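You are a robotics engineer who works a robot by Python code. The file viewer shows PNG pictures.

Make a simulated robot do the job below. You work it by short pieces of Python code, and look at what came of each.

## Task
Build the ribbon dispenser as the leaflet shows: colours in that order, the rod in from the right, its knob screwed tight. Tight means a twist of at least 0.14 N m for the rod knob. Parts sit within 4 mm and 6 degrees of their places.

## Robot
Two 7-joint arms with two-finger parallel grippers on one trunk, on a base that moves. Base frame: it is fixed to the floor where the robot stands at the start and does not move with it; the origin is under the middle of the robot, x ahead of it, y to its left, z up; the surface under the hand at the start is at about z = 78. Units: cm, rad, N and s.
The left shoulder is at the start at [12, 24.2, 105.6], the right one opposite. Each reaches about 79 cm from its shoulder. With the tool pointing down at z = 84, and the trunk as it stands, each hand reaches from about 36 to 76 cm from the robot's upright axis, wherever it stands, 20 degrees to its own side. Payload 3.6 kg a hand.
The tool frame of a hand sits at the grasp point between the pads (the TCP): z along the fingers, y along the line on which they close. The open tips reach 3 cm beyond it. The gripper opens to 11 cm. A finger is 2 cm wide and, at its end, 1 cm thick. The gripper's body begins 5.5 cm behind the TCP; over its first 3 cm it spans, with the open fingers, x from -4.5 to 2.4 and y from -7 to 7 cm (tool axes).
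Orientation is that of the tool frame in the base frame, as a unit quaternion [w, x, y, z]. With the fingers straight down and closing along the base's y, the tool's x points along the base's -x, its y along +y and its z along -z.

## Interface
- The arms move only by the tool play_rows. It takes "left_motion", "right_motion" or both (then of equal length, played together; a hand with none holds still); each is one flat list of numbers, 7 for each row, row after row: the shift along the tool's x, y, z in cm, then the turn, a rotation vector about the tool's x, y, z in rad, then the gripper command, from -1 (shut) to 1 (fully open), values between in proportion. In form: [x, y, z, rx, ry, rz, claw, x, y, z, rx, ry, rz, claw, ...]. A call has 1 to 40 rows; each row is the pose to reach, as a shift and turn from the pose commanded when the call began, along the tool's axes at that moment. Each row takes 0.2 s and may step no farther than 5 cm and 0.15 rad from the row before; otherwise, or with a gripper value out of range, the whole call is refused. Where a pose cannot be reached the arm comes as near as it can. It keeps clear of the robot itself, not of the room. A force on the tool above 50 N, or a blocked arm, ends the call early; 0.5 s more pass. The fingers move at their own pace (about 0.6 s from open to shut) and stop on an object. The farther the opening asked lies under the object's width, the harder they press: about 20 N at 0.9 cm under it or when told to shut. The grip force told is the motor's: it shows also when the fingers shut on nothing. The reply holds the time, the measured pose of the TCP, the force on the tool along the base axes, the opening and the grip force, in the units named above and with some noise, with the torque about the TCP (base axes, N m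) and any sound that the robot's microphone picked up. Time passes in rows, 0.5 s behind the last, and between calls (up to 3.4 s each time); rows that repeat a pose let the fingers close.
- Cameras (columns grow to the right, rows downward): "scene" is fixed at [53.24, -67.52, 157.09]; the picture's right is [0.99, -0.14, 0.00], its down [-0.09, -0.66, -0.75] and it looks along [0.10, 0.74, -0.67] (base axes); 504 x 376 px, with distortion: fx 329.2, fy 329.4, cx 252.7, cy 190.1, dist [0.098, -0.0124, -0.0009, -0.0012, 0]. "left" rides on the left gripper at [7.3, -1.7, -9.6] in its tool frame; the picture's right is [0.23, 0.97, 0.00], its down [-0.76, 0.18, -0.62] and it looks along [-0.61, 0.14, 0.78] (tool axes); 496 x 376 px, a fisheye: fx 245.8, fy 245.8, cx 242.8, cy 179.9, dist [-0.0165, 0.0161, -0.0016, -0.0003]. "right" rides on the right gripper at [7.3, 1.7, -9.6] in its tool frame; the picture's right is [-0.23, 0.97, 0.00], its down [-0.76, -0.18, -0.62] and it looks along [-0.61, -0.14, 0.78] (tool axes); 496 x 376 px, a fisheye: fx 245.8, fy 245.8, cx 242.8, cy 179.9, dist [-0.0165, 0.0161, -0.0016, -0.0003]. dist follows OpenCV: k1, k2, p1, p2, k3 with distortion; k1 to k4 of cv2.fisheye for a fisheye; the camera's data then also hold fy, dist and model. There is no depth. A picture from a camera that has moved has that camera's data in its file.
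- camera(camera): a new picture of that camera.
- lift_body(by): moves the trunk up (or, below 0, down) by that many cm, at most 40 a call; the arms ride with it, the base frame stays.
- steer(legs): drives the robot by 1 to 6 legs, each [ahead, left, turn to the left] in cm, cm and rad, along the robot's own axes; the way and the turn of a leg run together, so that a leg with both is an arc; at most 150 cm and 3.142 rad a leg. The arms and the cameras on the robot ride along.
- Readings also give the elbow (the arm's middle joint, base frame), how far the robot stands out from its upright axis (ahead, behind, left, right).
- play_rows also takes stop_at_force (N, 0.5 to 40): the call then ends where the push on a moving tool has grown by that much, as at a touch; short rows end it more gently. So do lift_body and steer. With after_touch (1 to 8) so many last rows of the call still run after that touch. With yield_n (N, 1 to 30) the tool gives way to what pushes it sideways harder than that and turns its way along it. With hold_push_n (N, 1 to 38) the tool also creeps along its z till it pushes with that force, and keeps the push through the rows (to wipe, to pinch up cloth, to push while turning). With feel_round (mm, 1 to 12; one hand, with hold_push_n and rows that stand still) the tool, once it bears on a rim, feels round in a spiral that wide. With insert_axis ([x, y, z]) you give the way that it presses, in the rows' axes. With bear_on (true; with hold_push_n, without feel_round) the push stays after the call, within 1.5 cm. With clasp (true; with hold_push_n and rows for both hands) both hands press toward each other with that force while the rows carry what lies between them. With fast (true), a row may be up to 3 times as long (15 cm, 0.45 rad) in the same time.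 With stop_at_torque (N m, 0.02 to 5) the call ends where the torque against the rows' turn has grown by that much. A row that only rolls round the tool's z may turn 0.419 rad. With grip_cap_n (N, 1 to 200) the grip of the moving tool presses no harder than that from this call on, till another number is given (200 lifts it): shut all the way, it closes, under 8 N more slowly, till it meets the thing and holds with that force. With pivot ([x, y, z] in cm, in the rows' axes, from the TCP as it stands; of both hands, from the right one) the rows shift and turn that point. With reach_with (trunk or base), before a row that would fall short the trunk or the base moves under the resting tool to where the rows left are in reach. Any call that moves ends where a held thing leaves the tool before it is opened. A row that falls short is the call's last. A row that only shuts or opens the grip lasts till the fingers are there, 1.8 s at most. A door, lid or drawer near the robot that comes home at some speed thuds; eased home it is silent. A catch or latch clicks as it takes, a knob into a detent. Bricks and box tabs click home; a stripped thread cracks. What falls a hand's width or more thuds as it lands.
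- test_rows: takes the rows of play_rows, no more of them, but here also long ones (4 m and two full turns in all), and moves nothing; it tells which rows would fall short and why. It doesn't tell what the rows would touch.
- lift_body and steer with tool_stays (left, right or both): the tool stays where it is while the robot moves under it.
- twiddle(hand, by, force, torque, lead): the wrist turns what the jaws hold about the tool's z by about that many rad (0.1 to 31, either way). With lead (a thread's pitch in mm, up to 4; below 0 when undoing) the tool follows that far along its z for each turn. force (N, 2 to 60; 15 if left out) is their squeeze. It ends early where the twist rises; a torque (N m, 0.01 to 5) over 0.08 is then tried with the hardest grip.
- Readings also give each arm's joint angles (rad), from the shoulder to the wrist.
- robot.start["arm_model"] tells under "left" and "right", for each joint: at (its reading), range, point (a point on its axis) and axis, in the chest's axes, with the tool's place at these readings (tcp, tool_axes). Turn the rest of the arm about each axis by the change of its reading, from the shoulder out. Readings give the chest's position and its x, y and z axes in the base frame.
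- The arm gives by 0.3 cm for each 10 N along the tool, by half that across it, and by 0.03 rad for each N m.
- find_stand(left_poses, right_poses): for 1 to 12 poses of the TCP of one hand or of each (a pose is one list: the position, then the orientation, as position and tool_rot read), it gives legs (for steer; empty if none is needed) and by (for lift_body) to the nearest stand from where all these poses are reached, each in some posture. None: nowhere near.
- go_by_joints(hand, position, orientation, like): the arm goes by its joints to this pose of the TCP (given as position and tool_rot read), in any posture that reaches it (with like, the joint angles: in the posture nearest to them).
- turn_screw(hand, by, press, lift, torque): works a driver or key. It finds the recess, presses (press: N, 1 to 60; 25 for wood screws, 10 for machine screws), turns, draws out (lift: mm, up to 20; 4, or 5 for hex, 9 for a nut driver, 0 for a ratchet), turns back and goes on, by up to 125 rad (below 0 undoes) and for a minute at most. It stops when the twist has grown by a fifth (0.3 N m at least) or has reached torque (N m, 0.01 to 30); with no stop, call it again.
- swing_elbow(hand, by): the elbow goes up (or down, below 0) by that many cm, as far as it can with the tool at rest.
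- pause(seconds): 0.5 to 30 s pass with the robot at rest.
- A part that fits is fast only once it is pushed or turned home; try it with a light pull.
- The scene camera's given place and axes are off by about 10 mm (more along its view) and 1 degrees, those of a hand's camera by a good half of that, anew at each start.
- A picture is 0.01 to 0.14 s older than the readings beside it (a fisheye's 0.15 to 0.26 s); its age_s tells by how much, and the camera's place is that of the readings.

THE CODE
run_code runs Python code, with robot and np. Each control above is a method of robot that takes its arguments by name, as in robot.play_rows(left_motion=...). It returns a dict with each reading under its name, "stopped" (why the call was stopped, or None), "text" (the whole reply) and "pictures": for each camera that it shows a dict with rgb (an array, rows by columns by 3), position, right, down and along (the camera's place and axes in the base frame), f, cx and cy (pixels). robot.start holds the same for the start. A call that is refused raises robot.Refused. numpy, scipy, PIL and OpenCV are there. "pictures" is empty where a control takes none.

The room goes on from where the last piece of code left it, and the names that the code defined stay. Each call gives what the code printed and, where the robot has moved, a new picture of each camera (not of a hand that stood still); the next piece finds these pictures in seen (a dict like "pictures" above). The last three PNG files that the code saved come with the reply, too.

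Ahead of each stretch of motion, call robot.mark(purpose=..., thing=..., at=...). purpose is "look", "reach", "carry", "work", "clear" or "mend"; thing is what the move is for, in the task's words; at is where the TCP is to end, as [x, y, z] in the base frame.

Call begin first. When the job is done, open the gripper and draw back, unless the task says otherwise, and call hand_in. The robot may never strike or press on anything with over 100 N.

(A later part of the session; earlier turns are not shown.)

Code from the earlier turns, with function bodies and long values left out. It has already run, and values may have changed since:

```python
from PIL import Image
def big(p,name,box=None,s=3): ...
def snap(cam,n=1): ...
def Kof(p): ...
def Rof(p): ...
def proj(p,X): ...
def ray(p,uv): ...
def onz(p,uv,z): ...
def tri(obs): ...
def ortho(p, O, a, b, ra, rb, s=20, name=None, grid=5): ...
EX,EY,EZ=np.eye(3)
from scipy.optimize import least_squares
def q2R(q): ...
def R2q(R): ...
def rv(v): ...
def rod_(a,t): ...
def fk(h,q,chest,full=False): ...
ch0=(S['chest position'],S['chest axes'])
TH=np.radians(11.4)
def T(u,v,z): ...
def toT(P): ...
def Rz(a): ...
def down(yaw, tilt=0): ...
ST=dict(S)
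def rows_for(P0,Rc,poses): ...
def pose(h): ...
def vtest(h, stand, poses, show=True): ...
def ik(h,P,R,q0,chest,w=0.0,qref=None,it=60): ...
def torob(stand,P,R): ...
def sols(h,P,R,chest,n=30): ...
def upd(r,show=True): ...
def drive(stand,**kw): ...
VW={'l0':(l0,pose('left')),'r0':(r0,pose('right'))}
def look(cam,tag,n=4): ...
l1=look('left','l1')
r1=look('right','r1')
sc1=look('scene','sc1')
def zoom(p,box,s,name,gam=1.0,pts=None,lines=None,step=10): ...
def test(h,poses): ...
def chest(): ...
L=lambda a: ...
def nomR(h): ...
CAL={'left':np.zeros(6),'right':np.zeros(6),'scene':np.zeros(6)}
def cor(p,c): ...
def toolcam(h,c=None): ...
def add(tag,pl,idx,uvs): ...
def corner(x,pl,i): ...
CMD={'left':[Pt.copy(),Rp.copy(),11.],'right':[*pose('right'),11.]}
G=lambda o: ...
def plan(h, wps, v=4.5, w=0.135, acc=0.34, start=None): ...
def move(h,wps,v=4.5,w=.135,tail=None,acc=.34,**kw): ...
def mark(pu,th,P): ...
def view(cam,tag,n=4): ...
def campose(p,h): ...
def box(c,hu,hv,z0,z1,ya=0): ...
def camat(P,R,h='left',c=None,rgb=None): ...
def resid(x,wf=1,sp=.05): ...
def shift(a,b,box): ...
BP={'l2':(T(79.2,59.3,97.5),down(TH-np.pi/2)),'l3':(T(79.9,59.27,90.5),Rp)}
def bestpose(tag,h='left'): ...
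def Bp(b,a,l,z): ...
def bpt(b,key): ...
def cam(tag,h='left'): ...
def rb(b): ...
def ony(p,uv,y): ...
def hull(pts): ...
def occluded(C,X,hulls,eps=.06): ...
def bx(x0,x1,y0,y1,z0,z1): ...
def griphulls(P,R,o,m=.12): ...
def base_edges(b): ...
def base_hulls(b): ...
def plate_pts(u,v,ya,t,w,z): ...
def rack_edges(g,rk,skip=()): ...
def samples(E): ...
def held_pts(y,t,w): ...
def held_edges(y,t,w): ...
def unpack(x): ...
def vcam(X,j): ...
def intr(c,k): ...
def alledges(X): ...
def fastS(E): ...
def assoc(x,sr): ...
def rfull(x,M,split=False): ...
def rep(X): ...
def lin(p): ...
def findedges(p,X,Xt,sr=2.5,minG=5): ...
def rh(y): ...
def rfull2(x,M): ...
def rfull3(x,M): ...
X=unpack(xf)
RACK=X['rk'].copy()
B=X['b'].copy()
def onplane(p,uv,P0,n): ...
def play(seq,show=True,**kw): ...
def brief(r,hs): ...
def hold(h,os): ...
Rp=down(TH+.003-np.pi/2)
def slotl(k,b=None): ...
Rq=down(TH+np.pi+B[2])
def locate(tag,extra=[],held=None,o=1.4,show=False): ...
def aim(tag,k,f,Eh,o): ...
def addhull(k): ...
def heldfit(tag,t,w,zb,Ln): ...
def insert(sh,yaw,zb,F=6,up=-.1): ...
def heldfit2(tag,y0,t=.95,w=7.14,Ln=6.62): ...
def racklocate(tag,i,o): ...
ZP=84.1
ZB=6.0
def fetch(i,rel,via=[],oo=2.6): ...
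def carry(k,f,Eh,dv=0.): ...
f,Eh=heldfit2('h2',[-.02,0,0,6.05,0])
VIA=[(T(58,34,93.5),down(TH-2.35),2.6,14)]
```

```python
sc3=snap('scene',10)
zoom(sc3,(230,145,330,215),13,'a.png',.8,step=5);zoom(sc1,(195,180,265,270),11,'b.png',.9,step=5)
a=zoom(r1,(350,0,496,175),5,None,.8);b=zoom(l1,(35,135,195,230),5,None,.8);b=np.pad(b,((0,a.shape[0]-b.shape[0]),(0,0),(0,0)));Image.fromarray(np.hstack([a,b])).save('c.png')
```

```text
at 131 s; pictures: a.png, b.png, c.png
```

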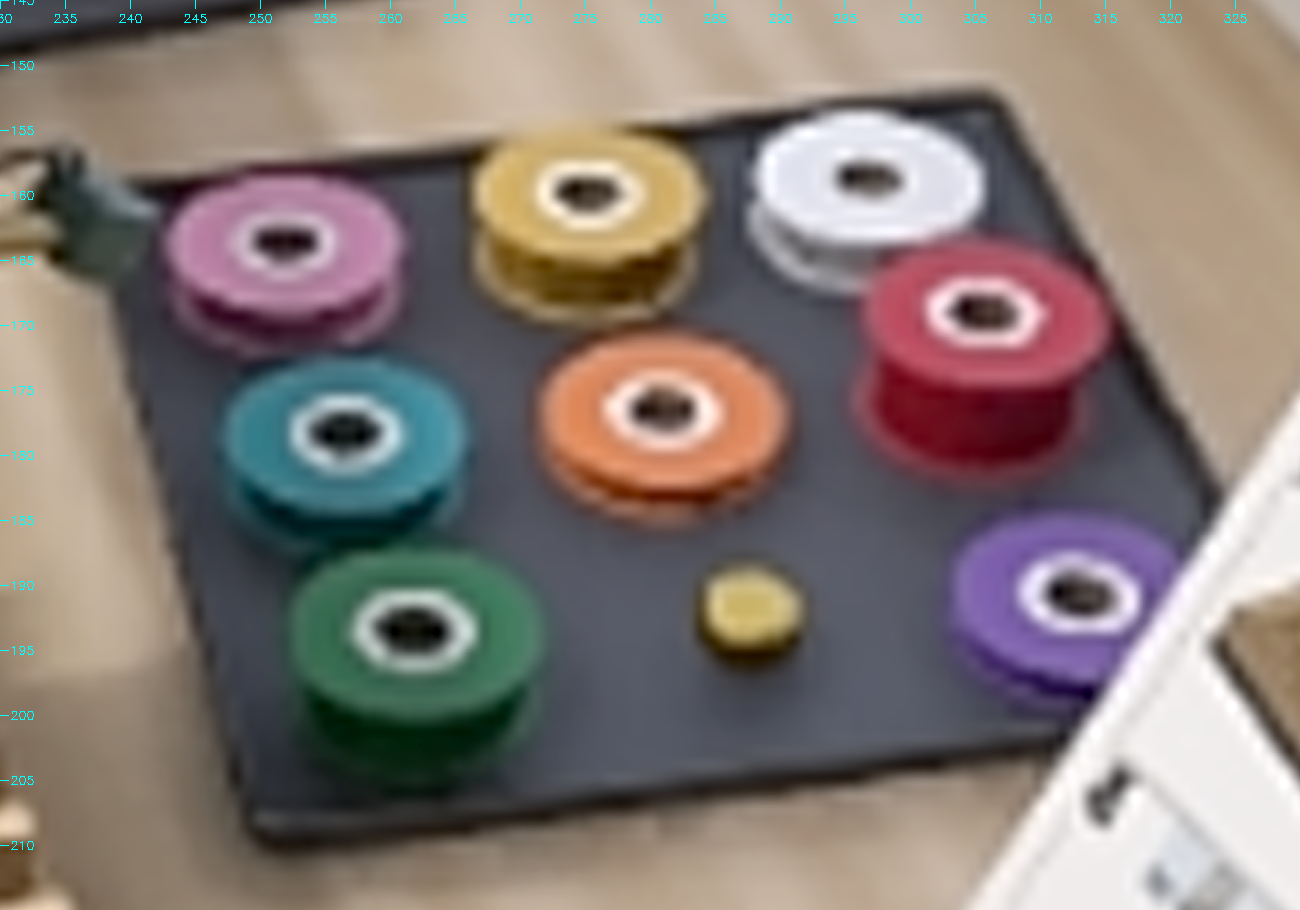

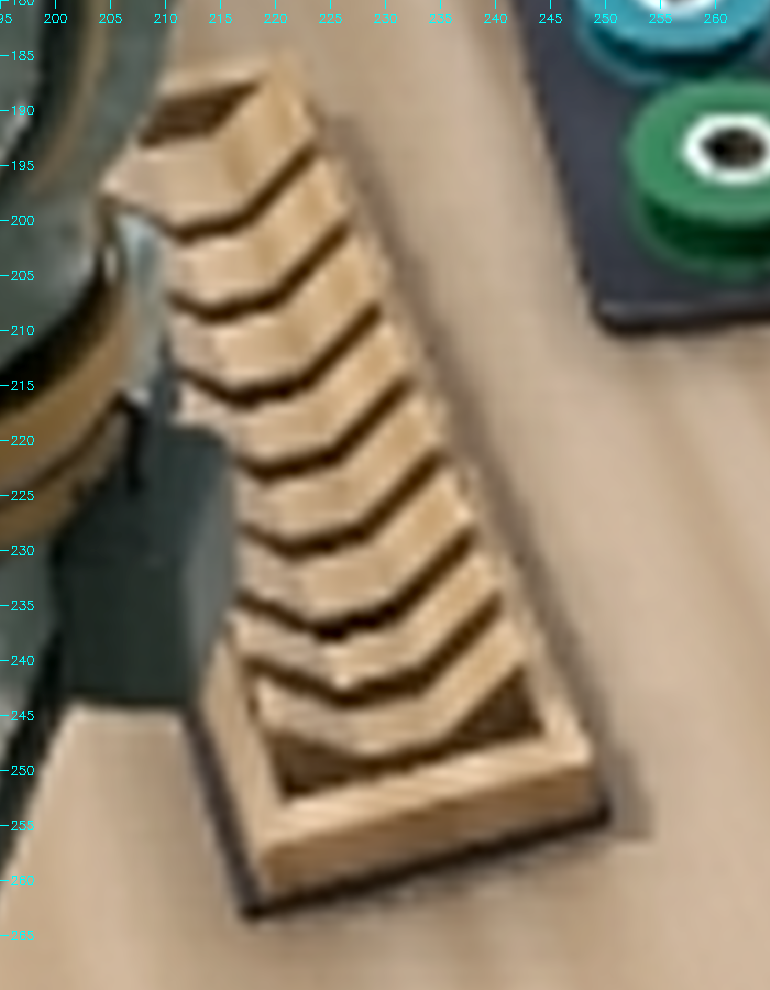

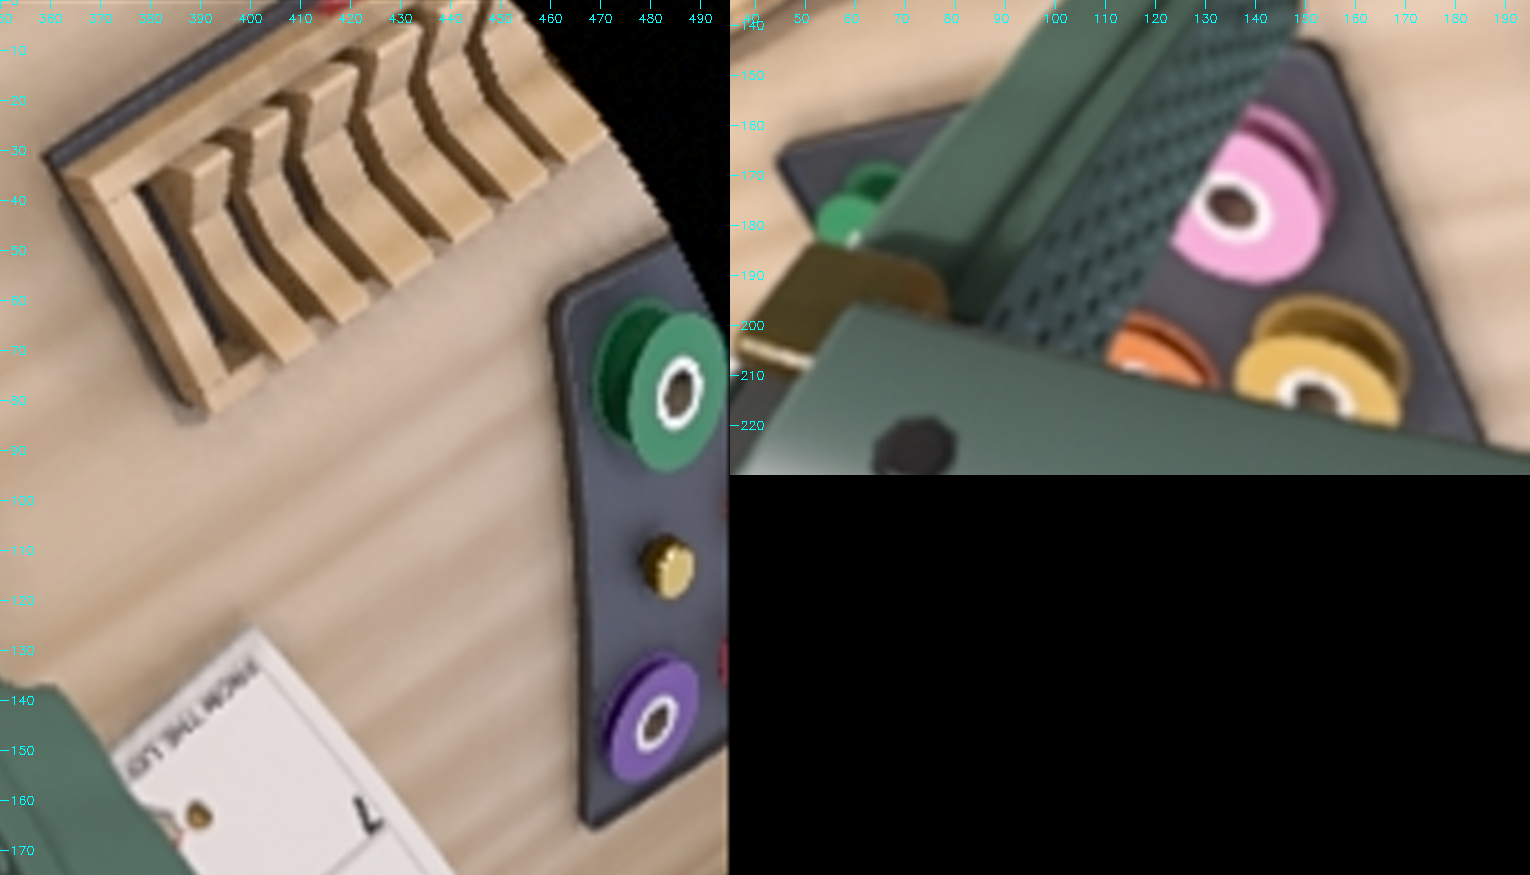

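```python
RK=X['rk'];B0=B.copy()
sp=[(Bp(B,-B[5],B[8],B[3]),(218.3,256.7)),(Bp(B,B[5],B[8],B[3]),(248.7,248)),(Bp(B,-B[4],-B[7],B[3]),(220.7,253)),(Bp(B,B[4],-B[7],B[3]),(244.5,246.7)),(Bp(B,B[5],B[6],B[3]),(221,185.3))]
sp+=[(T(RK[i,0],RK[i,1]-3.57,84.73),uv) for i,uv in[(6,(225.3,118.2)),(5,(216.8,119.7)),(4,(208,121.2)),(3,(199,122.7)),(2,(190,124.2))]]+[(T(RK[i,0],RK[i,1]-3.57,86.7),uv) for i,uv in[(7,(233.7,112.3)),(8,(241.7,110.7))]]
Pl,Rl=bestpose('l0');Pr,Rr=bestpose('r0','right')
sp+=[(Pl+Rl@np.array([0,-6.2,3]),(153.9,119.7)),(Pr+Rr@np.array([0,-6.3,3]),(251.3,347))]
SPW=dict(red=3.4,green=2.45,gold=2.45,white=1.85,pink=1.85,teal=1.85,purple=1.3,orange=1.3)
suv=dict(pink=(252,163.7),gold=(275.2,159.8),white=(296.8,158.7),teal=(256.5,178.3),orange=(281,176.6),red=(305.7,169),green=(261.8,193.6),purple=(313,190.7),knob=(287.6,191.5))
sp+=[(onz(cam('l1'),(135.3,176.3),78.1+1.85)[0],suv['pink']),(onz(cam('l1'),(151.5,215),78.1+2.45)[0],suv['gold'])]
s=least_squares(lambda c:np.r_[(proj(cor(sc1,c),[p for p,_ in sp])-[u for _,u in sp]).ravel(),c/[1,1,1.5,.017,.017,.017]*.6],np.zeros(6),x_scale='jac');CAL['scene']=s.x;print(np.round(s.x,4).tolist(),s.fun[:-6].reshape(-1,2).T)
scc=cor(sc3,CAL['scene'])
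SP={k:onz(scc,uv,78.1+SPW.get(k,1.6))[0] for k,uv in suv.items()}
for k,v in SP.items(): print(k,toT(v))
print('diam',[np.linalg.norm(np.diff(onz(scc,e,z),axis=0)) for e,z in[([(252.2,194.5),(271.8,192.7)],80.5),([(296.3,170),(315.3,168)],81.5),([(283.8,192),(291.7,191.3)],79.7)]])
# right camera: fingers + base corners
RF=np.array([(333,116),(0,0)])
big(r1,'a.png',(110,100,400,200),5)
print('rod',toT(tri([(cor(sc1,CAL['scene']),(178,146.3)),(cam('l0'),(285,111))])[0]),toT(tri([(cor(sc1,CAL['scene']),(247,133.7)),(cam('l1'),(253.7,174)),(cam('l2'),(218,173.5))])[0]))
```

```text
[0.436, -1.6116, 0.8942, -0.0161, 0.005, -0.0062] [[ 0.31 -0.11 -0.08 -0.02  0.55  0.08 -0.08 -0.05  0.07  0.03  0.03  0.55 -0.61  0.04 -0.45 -0.15]
 [ 0.6   1.    0.35  0.12 -0.9  -0.2  -0.2  -0.19 -0.17 -0.15  0.23  0.34 -0.04 -0.64 -0.13  0.06]]
pink [73.79 24.97 79.95]
gold [83.1  23.52 80.55]
white [91.9  22.01 79.95]
teal [72.36 15.68 79.95]
orange [81.71 14.13 79.4 ]
red [91.19 12.81 81.5 ]
green [70.97  6.23 80.55]
purple [89.35  2.7  79.4 ]
knob [80.43  5.07 79.7 ]
diam [np.float64(7.008297504859941), np.float64(7.408300617185456), np.float64(2.88162093423558)]
rod [48.17 45.74 80.84] [78.59 45.98 80.56]
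at 131 s; pictures: a.png
```

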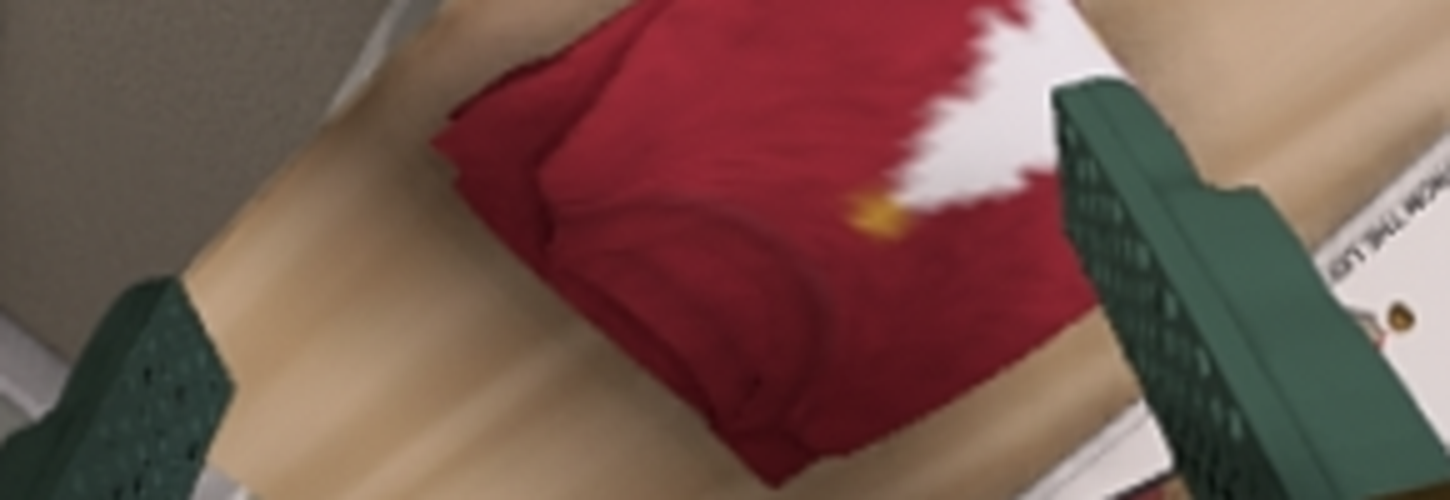

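```python
T1=np.radians(42);T2=np.pi/2-T1;GA=TH-.155;ZT=78.1
ORDER=['red','green','gold','white','pink','teal','purple','orange']
def compl(k): return (B[13+2*k]+B[14+2*k])/2
def pickpose(nm,phi,eps=.3,clear=.15):
    R=down(phi,T1);h=np.array([np.cos(phi),np.sin(phi),0]);c=SP[nm].copy();c[2]=ZT
    w=SPW[nm];Lw=c-eps*h+max(clear,min(w/2-1.0,1))*EZ;tip=Lw-.96*R[:,0];P=tip-3*R[:,2]
    return P,R,R.T@(c+w/2*EZ-P)
def placeR(side): return down(TH+B[2]+(np.pi/2 if side=='L' else -np.pi/2),-T2)
def ikT(stand,P,R,q): return ik('left',*torob(stand,P,R),q,ch0,w=.05,it=40)
st=(9,20,-.45)
for nm,phi in[('red',GA),('green',GA-np.pi/2),('gold',GA),('white',GA),('pink',GA-np.pi/2),('teal',GA-np.pi/2),('purple',GA),('orange',GA),('orange',GA-np.pi/2),('gold',GA-np.pi/2)]:
    P,R,g=pickpose(nm,phi);k=ORDER.index(nm);print(nm,round(phi-TH,2),'g',g)
    for j7 in(-2,0,2):
        q,e,m,el=ikT(st,P,R,[1.6,.6,-1.4,1.3,2,-1.5,j7])
        if e<.1: print('   pick',q,round(m,2),toT(Rz(TH+st[2])@el+T(st[0],st[1],0)))
    for side in'LR':
        Rl_=placeR(side);Pl_=Bp(B,0,compl(k),86.5)-Rl_@g;last=None
        for j7 in(-2,2):
            q,e,m,el=ikT(st,Pl_,Rl_,[1.6,.6,-1.4,1.8,2,-1.5,j7]);print('   ',side,q,round(e,1),round(m,2))
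```

```text
red -0.16 g [0.07 0.   2.46]
   pick [ 1.6   0.6  -1.45  1.24  1.08 -1.27  1.47] 1.01 [60.97 38.89 98.99]
   pick [ 1.63  0.61 -1.51  1.24  1.1  -1.25  1.49] 1.01 [61.11 38.88 99.7 ]
    L [ 1.29  1.17 -1.15  2.44  1.52 -0.97 -2.77] 0.0 0.07
    L [ 1.3   1.17 -1.16  2.44  1.52 -0.96  3.  ] 15.4 0.0
    R [ 2.27 -0.09 -2.26  1.48  2.86 -2.25  0.89] 8.8 0.0
    R [ 2.26 -0.09 -2.26  1.48  2.86 -2.26  0.9 ] 8.8 0.0
green -1.73 g [0.07 0.   2.46]
   pick [ 1.58  0.83 -1.49  1.56  2.13 -0.99 -0.49] 0.73 [59.78 45.7  99.47]
   pick [ 1.38  0.79 -1.19  1.56  2.01 -1.17 -0.39] 0.85 [58.76 45.48 95.59]
   pick [ 1.29  0.76 -1.05  1.56  1.97 -1.26 -0.35] 0.89 [58.18 45.09 93.77]
    L [ 1.34  0.99 -1.18  2.37  1.46 -1.06 -2.63] 0.0 0.14
    L [ 1.16  0.94 -0.98  2.37  1.5  -1.19  3.  ] 18.9 0.0
    R [ 2.23 -0.22 -2.27  1.25  2.86 -2.38  0.91] 14.6 0.0
    R [ 2.23 -0.22 -2.27  1.25  2.86 -2.38  0.91] 14.5 0.0
gold -0.16 g [ 0.07 -0.    2.46]
   pick [ 1.48  1.03 -1.42  1.83  1.03 -1.38  1.67] 0.69 [57.06 51.83 99.23]
   pick [ 1.56  1.04 -1.51  1.83  1.04 -1.35  1.69] 0.69 [ 57.33  51.77 100.31]
    L [ 1.38  0.85 -1.21  2.29  1.41 -1.11 -2.56] 0.0 0.22
    L [ 1.08  0.73 -0.87  2.29  1.48 -1.39  3.  ] 20.5 0.0
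    R [ 2.2  -0.38 -2.32  0.99  2.86 -2.54  0.92] 23.1 0.0
    R [ 2.2  -0.38 -2.32  0.99  2.86 -2.54  0.92] 23.1 0.0
white -0.16 g [ 0.22 -0.    2.62]
   pick [ 1.54  0.84 -1.4   1.38  1.08 -1.19  1.36] 1.13 [59.45 46.34 98.91]
   pick [ 1.57  0.85 -1.45  1.38  1.09 -1.17  1.37] 1.12 [59.55 46.34 99.4 ]
    L [ 1.4   0.74 -1.24  2.22  1.39 -1.14 -2.51] 0.0 0.3
    L [ 1.02  0.54 -0.79  2.22  1.46 -1.56  3.  ] 21.0 0.0
    R [ 2.28 -0.4  -2.57  0.8   2.86 -2.71  0.91] 46.0 0.0
    R [ 2.28 -0.4  -2.57  0.8   2.86 -2.71  0.91] 46.0 0.0
pink -1.73 g [0.22 0.   2.62]
   pick [ 1.46  1.23 -1.38  1.56  2.46 -1.2  -0.88] 0.4 [ 53.87  56.87 100.99]
   pick [ 1.24  1.2  -1.1   1.56  2.39 -1.29 -0.8 ] 0.47 [53.39 56.82 98.86]
   pick [ 1.11  1.17 -0.91  1.56  2.34 -1.36 -0.75] 0.52 [53.05 56.63 97.29]
    L [ 1.43  0.63 -1.26  2.13  1.36 -1.16 -2.49] 0.0 0.38
    L [ 0.96  0.35 -0.71  2.13  1.43 -1.72  3.  ] 20.6 0.0
    R [ 2.29 -0.4  -2.57  0.64  2.86 -2.85  0.98] 55.7 0.0
    R [ 2.29 -0.4  -2.57  0.64  2.86 -2.85  0.98] 55.7 0.0
teal -1.73 g [0.22 0.   2.62]
   pick [ 1.52  1.05 -1.43  1.61  2.28 -1.07 -0.67] 0.59 [ 56.97  52.29 100.03]
   pick [ 1.31  1.02 -1.14  1.61  2.19 -1.21 -0.58] 0.68 [56.23 52.15 96.99]
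   pick [ 1.2   0.99 -0.97  1.61  2.14 -1.29 -0.53] 0.72 [55.76 51.82 95.17]
    L [ 1.45  0.53 -1.27  2.04  1.35 -1.17 -2.48] 0.0 0.48
    L [ 0.89  0.12 -0.6   2.03  1.37 -1.9   3.  ] 19.1 0.0
    R [ 1.71 -0.3  -0.8   0.33  2.86 -2.86  3.  ] 61.4 0.0
    R [ 1.81 -0.4  -0.52  0.03  2.86 -2.86  2.91] 66.3 0.0
purple -0.16 g [0.4  0.   2.83]
   pick [ 1.63  0.3  -1.49  0.97  1.08 -1.29  1.53] 0.7 [60.19 29.37 98.97]
   pick [ 1.67  0.3  -1.57  0.97  1.12 -1.26  1.55] 0.7 [60.35 29.33 99.78]
    L [ 1.47  0.45 -1.29  1.95  1.34 -1.17 -2.48] 0.0 0.52
    L [ 0.8  -0.13 -0.46  1.95  1.27 -2.08  3.  ] 15.9 0.0
    R [ 1.82 -0.4  -0.98  0.03  2.86 -2.86  2.8 ] 62.8 0.0
    R [ 1.79 -0.4  -0.83  0.06  2.86 -2.86  2.89] 62.4 0.0
orange -0.16 g [0.4  0.   2.83]
   pick [ 1.54  0.77 -1.46  1.72  1.06 -1.54  1.83] 0.79 [59.93 44.11 98.18]
   pick [ 1.63  0.77 -1.58  1.72  1.08 -1.49  1.87] 0.79 [60.35 43.98 99.97]
    L [ 1.48  0.37 -1.3   1.86  1.33 -1.16 -2.49] 0.0 0.51
    L [ 0.71 -0.4  -0.24  1.86  1.03 -2.25  3.  ] 13.6 0.0
    R [ 1.74 -0.29 -1.01  0.33  2.86 -2.86  2.72] 59.3 0.0
    R [ 1.8  -0.4  -0.61  0.04  2.86 -2.86  2.89] 64.9 0.0
orange -1.73 g [0.4  0.   2.83]
   pick [ 1.54  0.77 -1.33  1.03  2.44 -1.35 -0.84] 0.43 [60.02 44.24 98.69]
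   pick [ 1.42  0.74 -1.06  1.03  2.29 -1.47 -0.76] 0.57 [59.48 43.75 96.29]
   pick [ 1.34  0.7  -0.89  1.03  2.19 -1.57 -0.7 ] 0.67 [59.08 43.13 94.71]
    L [ 1.48  0.37 -1.3   1.86  1.33 -1.16 -2.49] 0.0 0.51
    L [ 0.71 -0.4  -0.24  1.86  1.03 -2.25  3.  ] 13.6 0.0
    R [ 1.74 -0.29 -1.01  0.33  2.86 -2.86  2.72] 59.3 0.0
    R [ 1.8  -0.4  -0.61  0.04  2.86 -2.86  2.89] 64.9 0.0
gold -1.73 g [0.07 0.   2.46]
   pick [ 1.5   0.91 -1.26  0.97  2.55 -1.51 -0.95] 0.32 [58.67 48.4  98.91]
   pick [ 1.38  0.88 -1.02  0.97  2.42 -1.61 -0.88] 0.44 [58.32 47.99 97.  ]
   pick [ 1.31  0.84 -0.83  0.97  2.33 -1.7  -0.82] 0.53 [58.06 47.41 95.51]
    L [ 1.38  0.85 -1.21  2.29  1.41 -1.11 -2.56] 0.0 0.22
    L [ 1.08  0.73 -0.87  2.29  1.48 -1.39  3.  ] 20.5 0.0
    R [ 2.2  -0.38 -2.32  0.99  2.86 -2.54  0.92] 23.1 0.0
    R [ 2.2  -0.38 -2.32  0.99  2.86 -2.54  0.92] 23.1 0.0
at 131 s; pictures: none, as the robot has not moved
```

```python
def standfor(su,sv,hd): return (su-12.06*np.cos(hd)+24.26*np.sin(hd),sv-12.06*np.sin(hd)-24.26*np.cos(hd),hd)
st=standfor(28,37,-.4);print(st)
for nm,phis in[('red',[GA,GA-.78]),('green',[GA-np.pi/2]),('gold',[GA,GA-np.pi/2]),('white',[GA,GA-.78]),('pink',[GA-np.pi/2]),('teal',[GA-np.pi/2]),('purple',[GA,GA-.4]),('orange',[GA,GA-np.pi/2])]:
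    k=ORDER.index(nm)
    for phi in phis:
        P,R,g=pickpose(nm,phi);print(nm,round(phi-TH,2))
        for q,m,el in sols('left',*torob(st,P,R),ch0,14):
            if q[0]>1 and q[2]<0 and m>.1: print('   pick',q,round(m,2))
    if k in(0,3,7):
        Rl_=placeR('L');Pl_=Bp(B,0,compl(k),86.5)-Rl_@g
        for q,m,el in sols('left',*torob(st,Pl_,Rl_),ch0,24):
            if q[0]>1 and q[2]<0: print('   PLACE',q,round(m,2))
```

```text
(np.float64(7.444715427917345), np.float64(19.35144549373233), -0.4)
red -0.16
   pick [ 1.72  0.49 -1.66  1.07  1.18 -1.11  1.41] 0.89
   pick [ 1.24  0.26 -0.53  1.07  0.63 -1.47  1.01] 0.66
   pick [ 1.86  0.46 -1.96  1.07 -2.36  0.97 -2.19] 0.51
red -0.94
   pick [ 1.41  0.49 -0.85  0.86  1.54 -1.14 -0.11] 0.83
   pick [ 1.26  0.23 -0.11  0.86  1.07 -1.46 -0.21] 0.64
   pick [ 1.81  0.56 -1.89  0.86 -1.23  0.69  2.5 ] 0.5
   PLACE [ 1.91  1.12 -1.82  2.35 -1.95  0.67 -0.06] 0.16
   PLACE [ 1.9   1.12 -1.81  2.35  1.54 -0.68 -2.86] 0.14
green -1.73
   pick [ 1.4   0.69 -1.18  1.43 -1.77  1.23  2.01] 0.99
gold -0.16
   pick [ 1.96  0.89 -2.05  1.72 -2.66  1.09 -1.96] 0.2
gold -1.73
   pick [ 1.38  0.65 -0.72  0.72 -2.07  1.84  1.12] 0.68
white -0.16
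   pick [ 1.38  0.68 -1.06  1.23  1.   -1.26  1.16] 1.08
   pick [ 1.75  0.73 -1.73  1.23  1.19 -1.    1.34] 0.83
   pick [ 1.85  0.71 -1.93  1.23 -2.39  0.91 -2.24] 0.47
white -0.94
   pick [ 1.65  0.77 -1.55  0.91 -1.45  0.85  2.32] 0.68
   pick [ 1.29  0.62 -0.63  0.91 -2.25  1.26  2.2 ] 0.61
   PLACE [ 2.01  0.69 -1.91  2.13  1.31 -0.6  -2.48] 0.38
   PLACE [ 1.85  0.72 -1.73  2.13 -2.16  0.74  0.22] 0.38
   PLACE [ 1.32  0.66 -1.12  2.13 -2.36  1.22 -0.16] 0.38
   PLACE [ 1.13  0.56 -0.89  2.13  1.49 -1.45 -2.65] 0.35
   PLACE [ 2.44  0.43 -2.43  2.13  0.29 -0.17 -1.41] 0.14
   PLACE [ 2.52  0.33 -2.54  2.13  2.57  0.19  2.48] 0.03
pink -1.73
   pick [ 1.44  1.11 -1.3   1.43 -1.41  1.3   1.55] 1.08
   pick [ 1.45  1.11 -1.32  1.43  2.46 -1.3  -0.87] 0.4
teal -1.73
   pick [ 1.54  0.94 -1.43  1.48 -1.44  1.14  1.81] 1.03
   pick [ 1.01  0.69 -0.51  1.48 -2.19  1.72  1.68] 0.68
purple -0.16
   pick [ 1.71  0.16 -1.68  0.75  1.21 -1.11  1.41] 0.56
   pick [ 1.8   0.14 -1.95  0.75 -2.29  1.01 -2.23] 0.54
   pick [ 1.49  0.12 -1.05  0.75  0.79 -1.29  1.25] 0.52
purple -0.55
   pick [ 1.3   0.09 -0.47  0.86  0.7  -1.26  0.5 ] 0.5
   pick [ 1.82  0.29 -1.94  0.86 -1.98  0.72 -2.65] 0.35
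orange -0.16
   pick [ 1.74  0.68 -1.73  1.61  1.1  -1.36  1.83] 0.83
   pick [ 1.99  0.61 -2.11  1.61 -2.62  1.16 -1.82] 0.24
orange -1.73
   pick [ 1.35  0.48 -0.61  0.8   2.01 -1.77 -0.72] 0.77
   pick [ 1.62  0.62 -1.44  0.8  -1.38  1.41  1.4 ] 0.77
   PLACE [ 1.79  0.35 -1.64  1.78  1.4  -0.81 -2.52] 0.48
   PLACE [ 1.43  0.3  -1.22  1.78 -2.42  1.2  -0.13] 0.44
   PLACE [ 1.29  0.24 -1.05  1.78  1.36 -1.37 -2.65] 0.36
at 131 s; pictures: none, as the robot has not moved
```

```python
st=(7.4,19.4,-.4)
def slerp_path(Ra,Rb,sign,fr):
    # rotation from Ra to Rb by yaw/tilt interpolation
    pass
def yt(R):
    y=R[:,1];yaw=np.arctan2(-y[0],y[1]);h=np.array([np.cos(yaw),np.sin(yaw),0]);return yaw,np.arctan2(R[:,2]@h,-R[2,2])
def turnwps(Ps,y0,t0,y1,t1,fr,o=None,bl=6):
    return [(P,down(y0+f*(y1-y0),t0+f*(t1-t0)),o,bl if i<len(Ps)-1 else 0) for i,(P,f) in enumerate(zip(Ps,fr))]
YL=TH+B[2]+np.pi/2-2*np.pi
d1=T(47.9,58.9,84.1)
vtest('left',st,[(T(54,5,94),Rq),(T(58,34,93.5),down(TH-2.35)),(d1+8*EZ,Rp),(d1,Rp),(d1+9*EZ,Rp),(T(55,40,94.5),down(TH-2.2)),(T(54,8.5,94.5),Rq),(T(54,8.5,84.7),Rq)])
PHI=dict(red=GA-.78,green=GA-np.pi/2,gold=GA-1.2,white=GA-.78,pink=GA-np.pi/2,teal=GA-np.pi/2,purple=GA-.4,orange=GA-1.1)
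for k,nm in enumerate(ORDER):
    P,R,g=pickpose(nm,PHI[nm]);Rl_=placeR('L');Pl_=Bp(B,0,compl(k),86.3)-Rl_@g
    mids=[(w[0],w[1]) for w in turnwps([P+8*EZ+(Pl_-P)*f for f in(.33,.66)],PHI[nm],T1,YL,-T2,(.33,.66))]
    print(nm,end=' ');vtest('left',st,[(T(54,8,94),Rq),(P+8*EZ,R),(P,R),(P+8*EZ,R)]+mids+[(Pl_+5*EZ,Rl_),(Pl_,Rl_)])
```

```text
(7.4, 19.4, -0.4) every row is in reach
red (7.4, 19.4, -0.4) every row is in reach
green (7.4, 19.4, -0.4) every row is in reach
gold (7.4, 19.4, -0.4) every row is in reach
white (7.4, 19.4, -0.4) every row is in reach
pink (7.4, 19.4, -0.4) every row is in reach
teal (7.4, 19.4, -0.4) every row is in reach
purple (7.4, 19.4, -0.4) every row is in reach
orange (7.4, 19.4, -0.4) every row is in reach
at 131 s; pictures: scene
```

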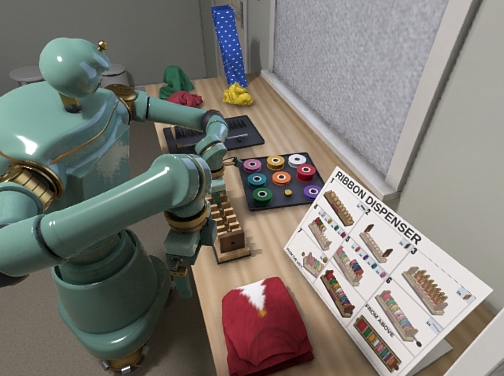

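```python
def resync(h):
    look(h,'_s',1);P,R=bestpose('_s',h);P3,R3=fk(h,ST[h+'_joint angles'],chest());CMD[h][0]=P;CMD[h][1]=R
P,R,_=CMD['left'];mark('clear','divider just set',P+8.5*EZ)
play({'left':hold('left',[2.0])+[(P+z*EZ,R,2.0) for z in(.4,1.2,2.4,4,6,7.8,8.6)]})
Pk=T(RACK[0,0],RACK[0,1],ZP);mark('reach','divider',Pk)
drive(st);resync('left');resync('right')
def fetch2(i,via,oo=2.6):
    Pk=T(RACK[i,0],RACK[i,1],ZP);Ph=Pk+4.6*EZ
    b=plan('left',via+[(Pk+8*EZ,Rp,oo,2.5),(Ph,Rp,oo)],v=4.2)
    rr=test('left',b+[(Pk,Rp)])
    if 'every' not in rr['text']: raise Exception('reach')
    r=play({'left':b});look('left','g0');BP['g0']=tuple(CMD['left'][:2]);Pe=racklocate('g0',i,oo)
    sh=Pk-Pe;assert np.linalg.norm(sh[:2])<.8;P2=CMD['left'][0]+sh;P1=P2.copy();P1[2]+=3.6
    r=play({'left':plan('left',[(P1,Rp,oo),(P2,Rp,oo)],v=1.5,acc=.5)+[(P2,Rp,0)]*2})
    look('left','g');BP['g']=tuple(CMD['left'][:2]);f,Eh=heldfit2('g',[0,0.02,0,ZB,0])
    assert .85<ST['left_opening']<1.05 and not r['stopped']
    return f,Eh
f,Eh=fetch2(0,[(T(56,35,93.5),down(TH-2.3),2.6,14)])
sh,yaw,f,Eh=carry(1,f,Eh)
```

```text
t 133.5 stopped: 
   left T [54.2   4.77 93.41] F [ 0.53 -0.41 -0.3 ] M [ 0.    0.   -0.04] open 1.97 0.1 q [ 1.8   0.35 -1.29  1.81  2.44 -2.32 -0.34]
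t 134.7 stopped: None
  left T [53.73  4.55 93.39] F [-0.1, -0.7, -0.9] M [-0.01, -0.02, 0.0] open 1.97 0.0 q [ 1.8   0.35 -1.29  1.81  2.44 -2.32 -0.34]
  right T [ 45.4  -35.78 106.82] F [-0.4, 0.1, 0.7] M [0.04, -0.02, 0.0] open 11.0 0.1 q [ 2.38  0.88 -1.73  1.37 -2.2   2.4   2.74]
every row is in reach
t 138.4 stopped: 
   left T [48.   58.85 88.56] F [-0.57  0.22  0.2 ] M [-0.01  0.01 -0.02] open 2.58 0.0 q [ 1.93  2.31 -1.51  2.29  2.31 -2.08 -0.47]
rack 18 [ 0. -0. -0.] [47.98 58.89 88.68]
t 140.4 stopped: 
   left T [48.05 58.79 84.04] F [ 0.13  0.53 -0.09] M [-0.01 -0.02  0.  ] open 0.99 19.8 q [ 2.03  2.32 -1.73  2.29  2.12 -2.   -0.53]
held2 [0.011, 0.02, 0.013, 5.995, 0.003] 36 res [0.22, 0.08, -0.01, 0.09, 0.13, 0.06, -1.06, 0.45, 0.03] bottom [0.096, 0.002, 5.995]
every row is in reach
t 145.5 stopped: 
   left T [54.1   8.44 89.29] F [-0.84  0.37  0.  ] M [-0.04 -0.02  0.03] open 0.99 20.1 q [ 1.65  0.46 -1.25  1.94  2.35 -2.35 -0.43]
held2 [-0.025, 0.01, 0.005, 6.056, 0.001] 37 res [-0.07, -0.11, -0.06, 0.31, 0.1, -0.26, -0.3, 0.34, -0.18] bottom [0.012, 0.001, 6.055]
locate 47 rms 0.26 d [-0.12  0.09  0.2 ] [-0.02 -0.08  4.1 ]
shift [0.16 0.03 0.  ] yaw -0.0059 bottom z 83.28919581585237
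at 146 s; pictures: scene, right, left, b.png, a.png
```

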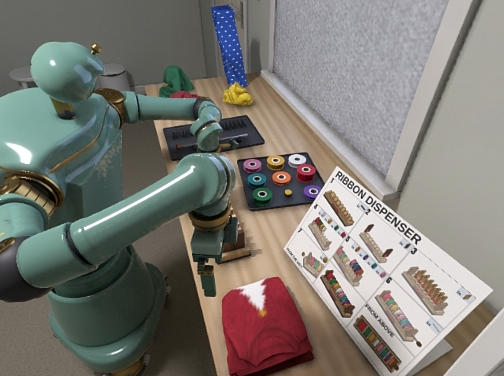

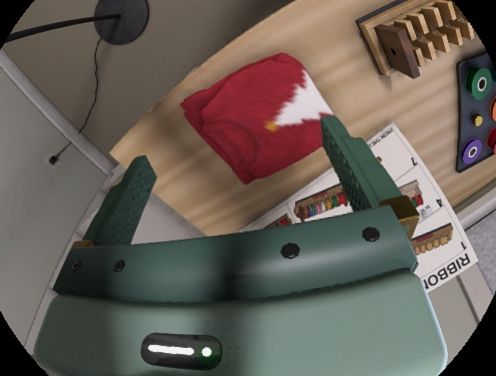

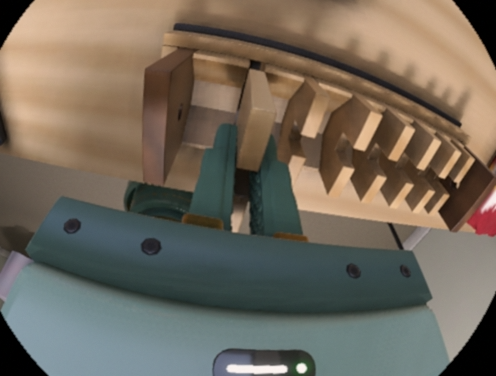

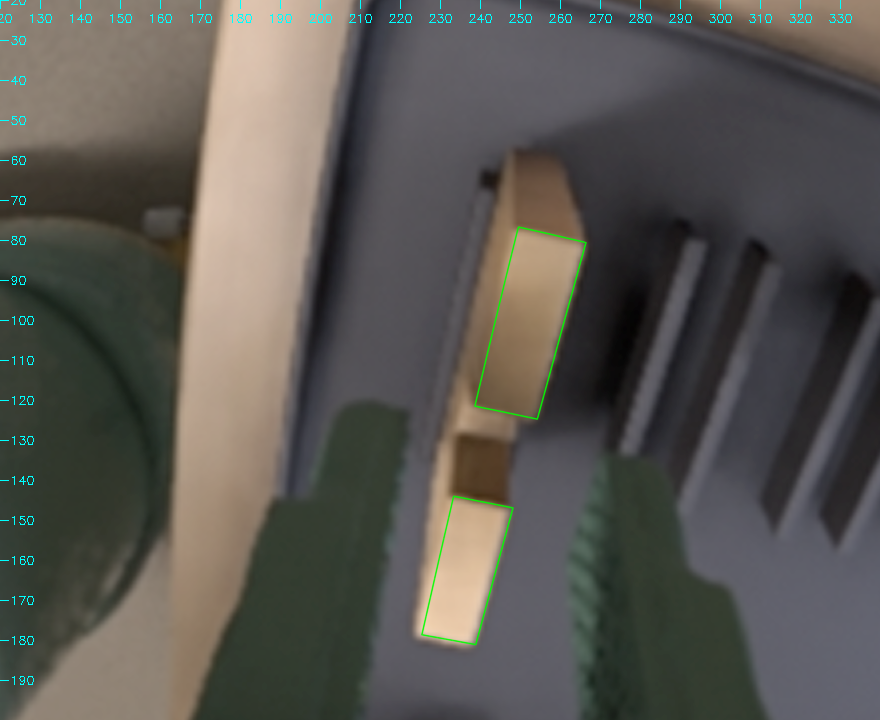

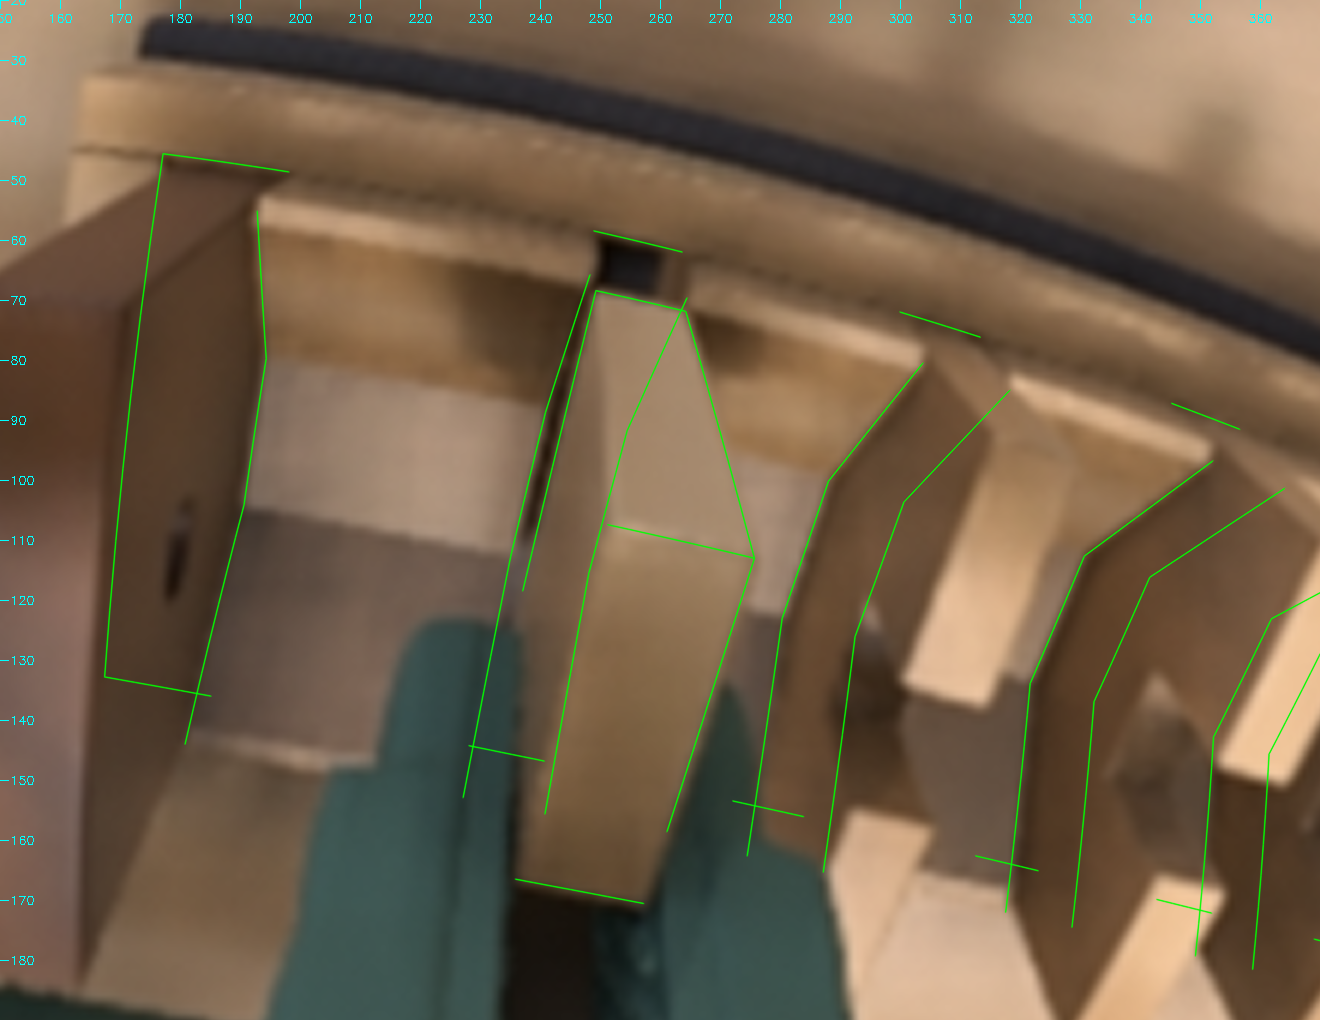

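```python
P,R,_=CMD['left'];R=Rz(-.004)@R;P1=P+sh+T(-.02,0,-.4)
play({'left':[(P+.7*(P1-P),R,0),(P1,R,0)]});look('left','i');BP['i']=tuple(CMD['left'][:2]);sh,yaw=aim('i',1,f,Eh,.95)
assert np.linalg.norm(sh)<.3
r=insert(sh+T(0,0,0),yaw*.5,6.04,up=0)
```

```text
t 146.3 stopped: 
   left T [54.38  8.39 88.81] F [ 0.26  0.25 -0.4 ] M [0.04 0.02 0.  ] open 0.99 19.9 q [ 1.63  0.46 -1.24  1.94  2.34 -2.35 -0.44]
locate 46 rms 0.23 d [-0.1   0.08  0.06] [-0.02 -0.05  4.34]
shift [-0.03  0.03  0.  ] yaw -0.0049 bottom z 82.75721326134509
t 149.6 stopped: stopped in row 13 (left hand): the force on the tool changed by as much as was asked; the commanded pose now l
   left T [54.11  8.46 84.74] F [-1.18  0.75  2.8 ] M [ 0.02 -0.04  0.03] open 0.99 19.7 q [ 1.5   0.45 -1.23  1.94  2.21 -2.36 -0.48]
bottom at 78.7
at 150 s; pictures: scene, left, a.png, b.png
```

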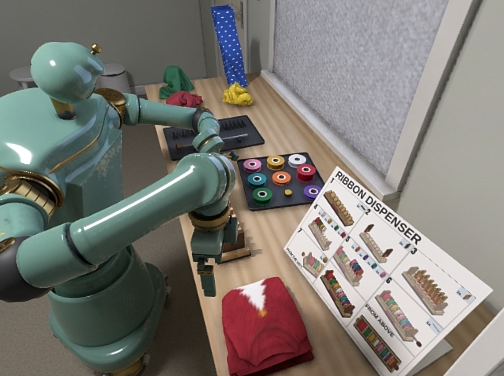

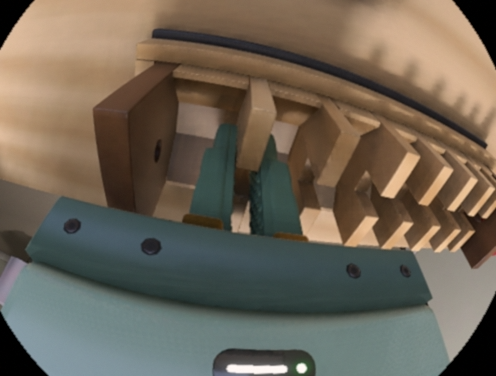

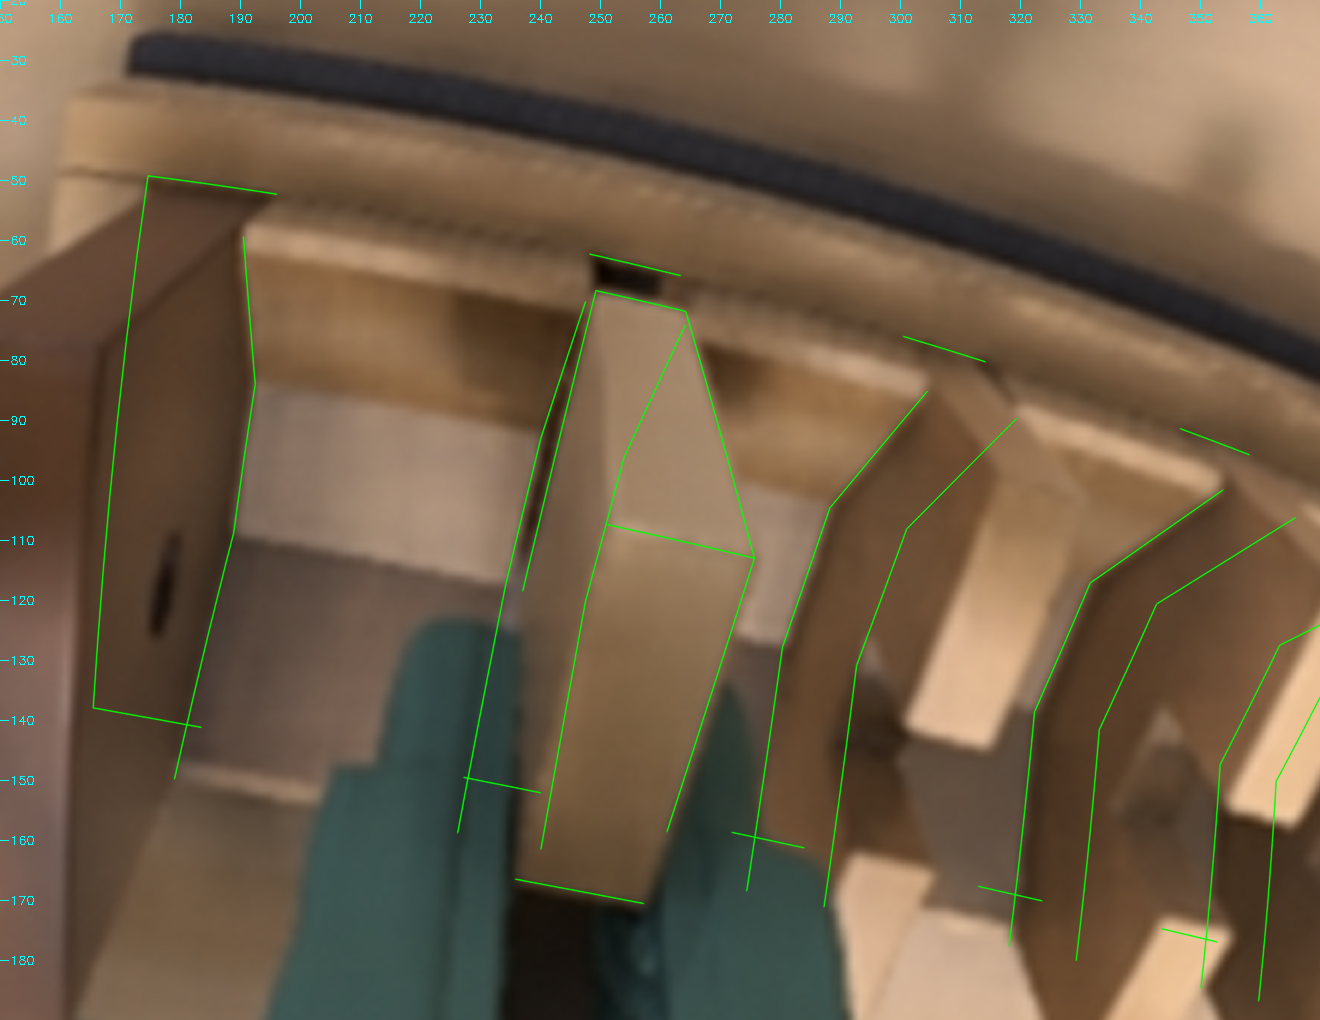

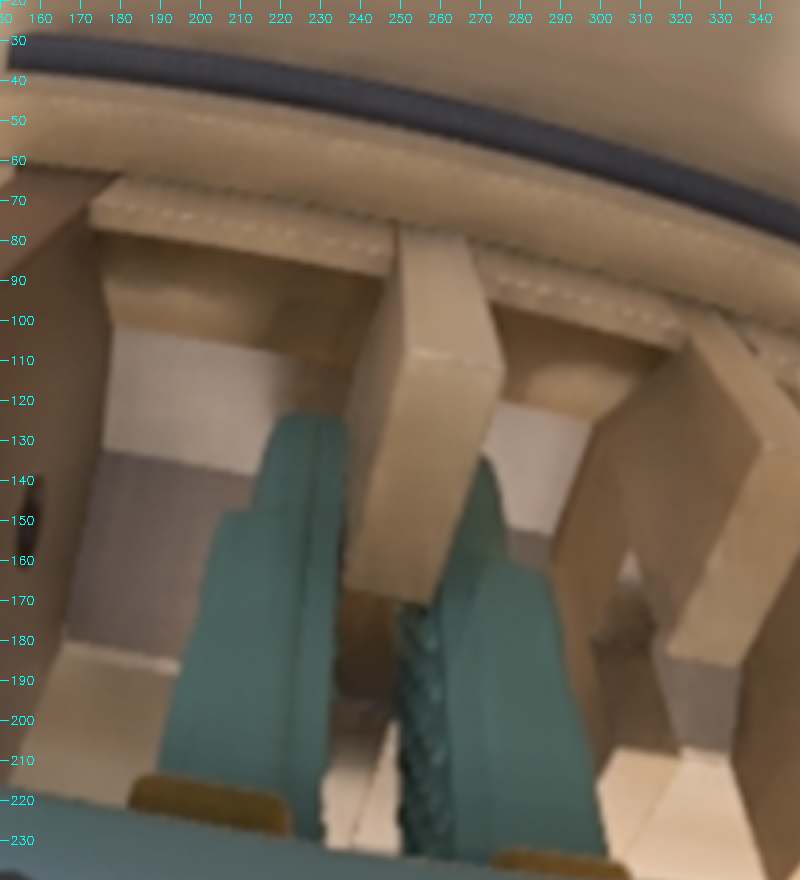

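```python
addhull(1)
rc=cor(r1,np.zeros(6))
for a_,b_ in[((337.2,166),(490,257)),((283.6,248.4),(401,125.5))]: print('leaflet',toT(tri([(scc,a_),(rc,b_)])[0]))
def ang(a,ref): return ref+(a-ref+np.pi)%(2*np.pi)-np.pi
P,R,_=CMD['left'];mark('clear','divider just set',P+8.5*EZ)
nm='red';Pk,Rk,g=pickpose(nm,PHI[nm],.15,.15);Ph=Pk+5*EZ;y0=TH-np.pi+B[2]
a=hold('left',[2.2])+[(P+z*EZ,R,2.2) for z in(.4,1.2,2.4,3.9)]
wps=[(P+(91-P[2])*EZ,R,2.2,0),(P+(93.5-P[2])*EZ,R,2.6,2)]+turnwps([T(66,13,93.5),T(82,16,90.5),Ph],y0,0,PHI[nm],T1,(.35,.8,1),8.6)
s1=a+plan('left',wps,v=4.2,start=[P+3.9*EZ,R,2.2]);s1=s1[:-1]+[(.25*s1[-2][0]+.75*Ph,Rk,8.6),s1[-1]];print(len(s1));test('left',s1)
mark('reach','red spool',Pk);r=play({'left':s1})
look('left','s0');BP['s0']=tuple(CMD['left'][:2])
def circ(c,n,r_,N=24):
    n=np.array(n,float);a=np.cross(n,[.3,.5,.81]);a/=np.linalg.norm(a);b=np.cross(n,a);return [c+r_*(np.cos(t)*a+np.sin(t)*b) for t in np.linspace(0,2*np.pi,N+1)]
zoom(cam('s0'),(80,0,420,230),4.2,'a.png',.8,lines=[circ(SP[k],EZ,3.5) for k in ORDER]+[circ(SP['red']-3.4*EZ,EZ,3.5)]);
```

```text
leaflet [ 83.83 -15.7  104.92]
leaflet [ 68.99 -17.89  79.07]
27
every row is in reach
t 155.7 stopped: 
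   left T [90.4  14.19 86.68] F [-0.06  0.22 -1.1 ] M [ 0.03 -0.03  0.01] open 8.66 0.1 q [ 1.51  0.55 -0.93  0.91  1.62 -1.21 -0.02]
at 156 s; pictures: scene, left, a.png
```

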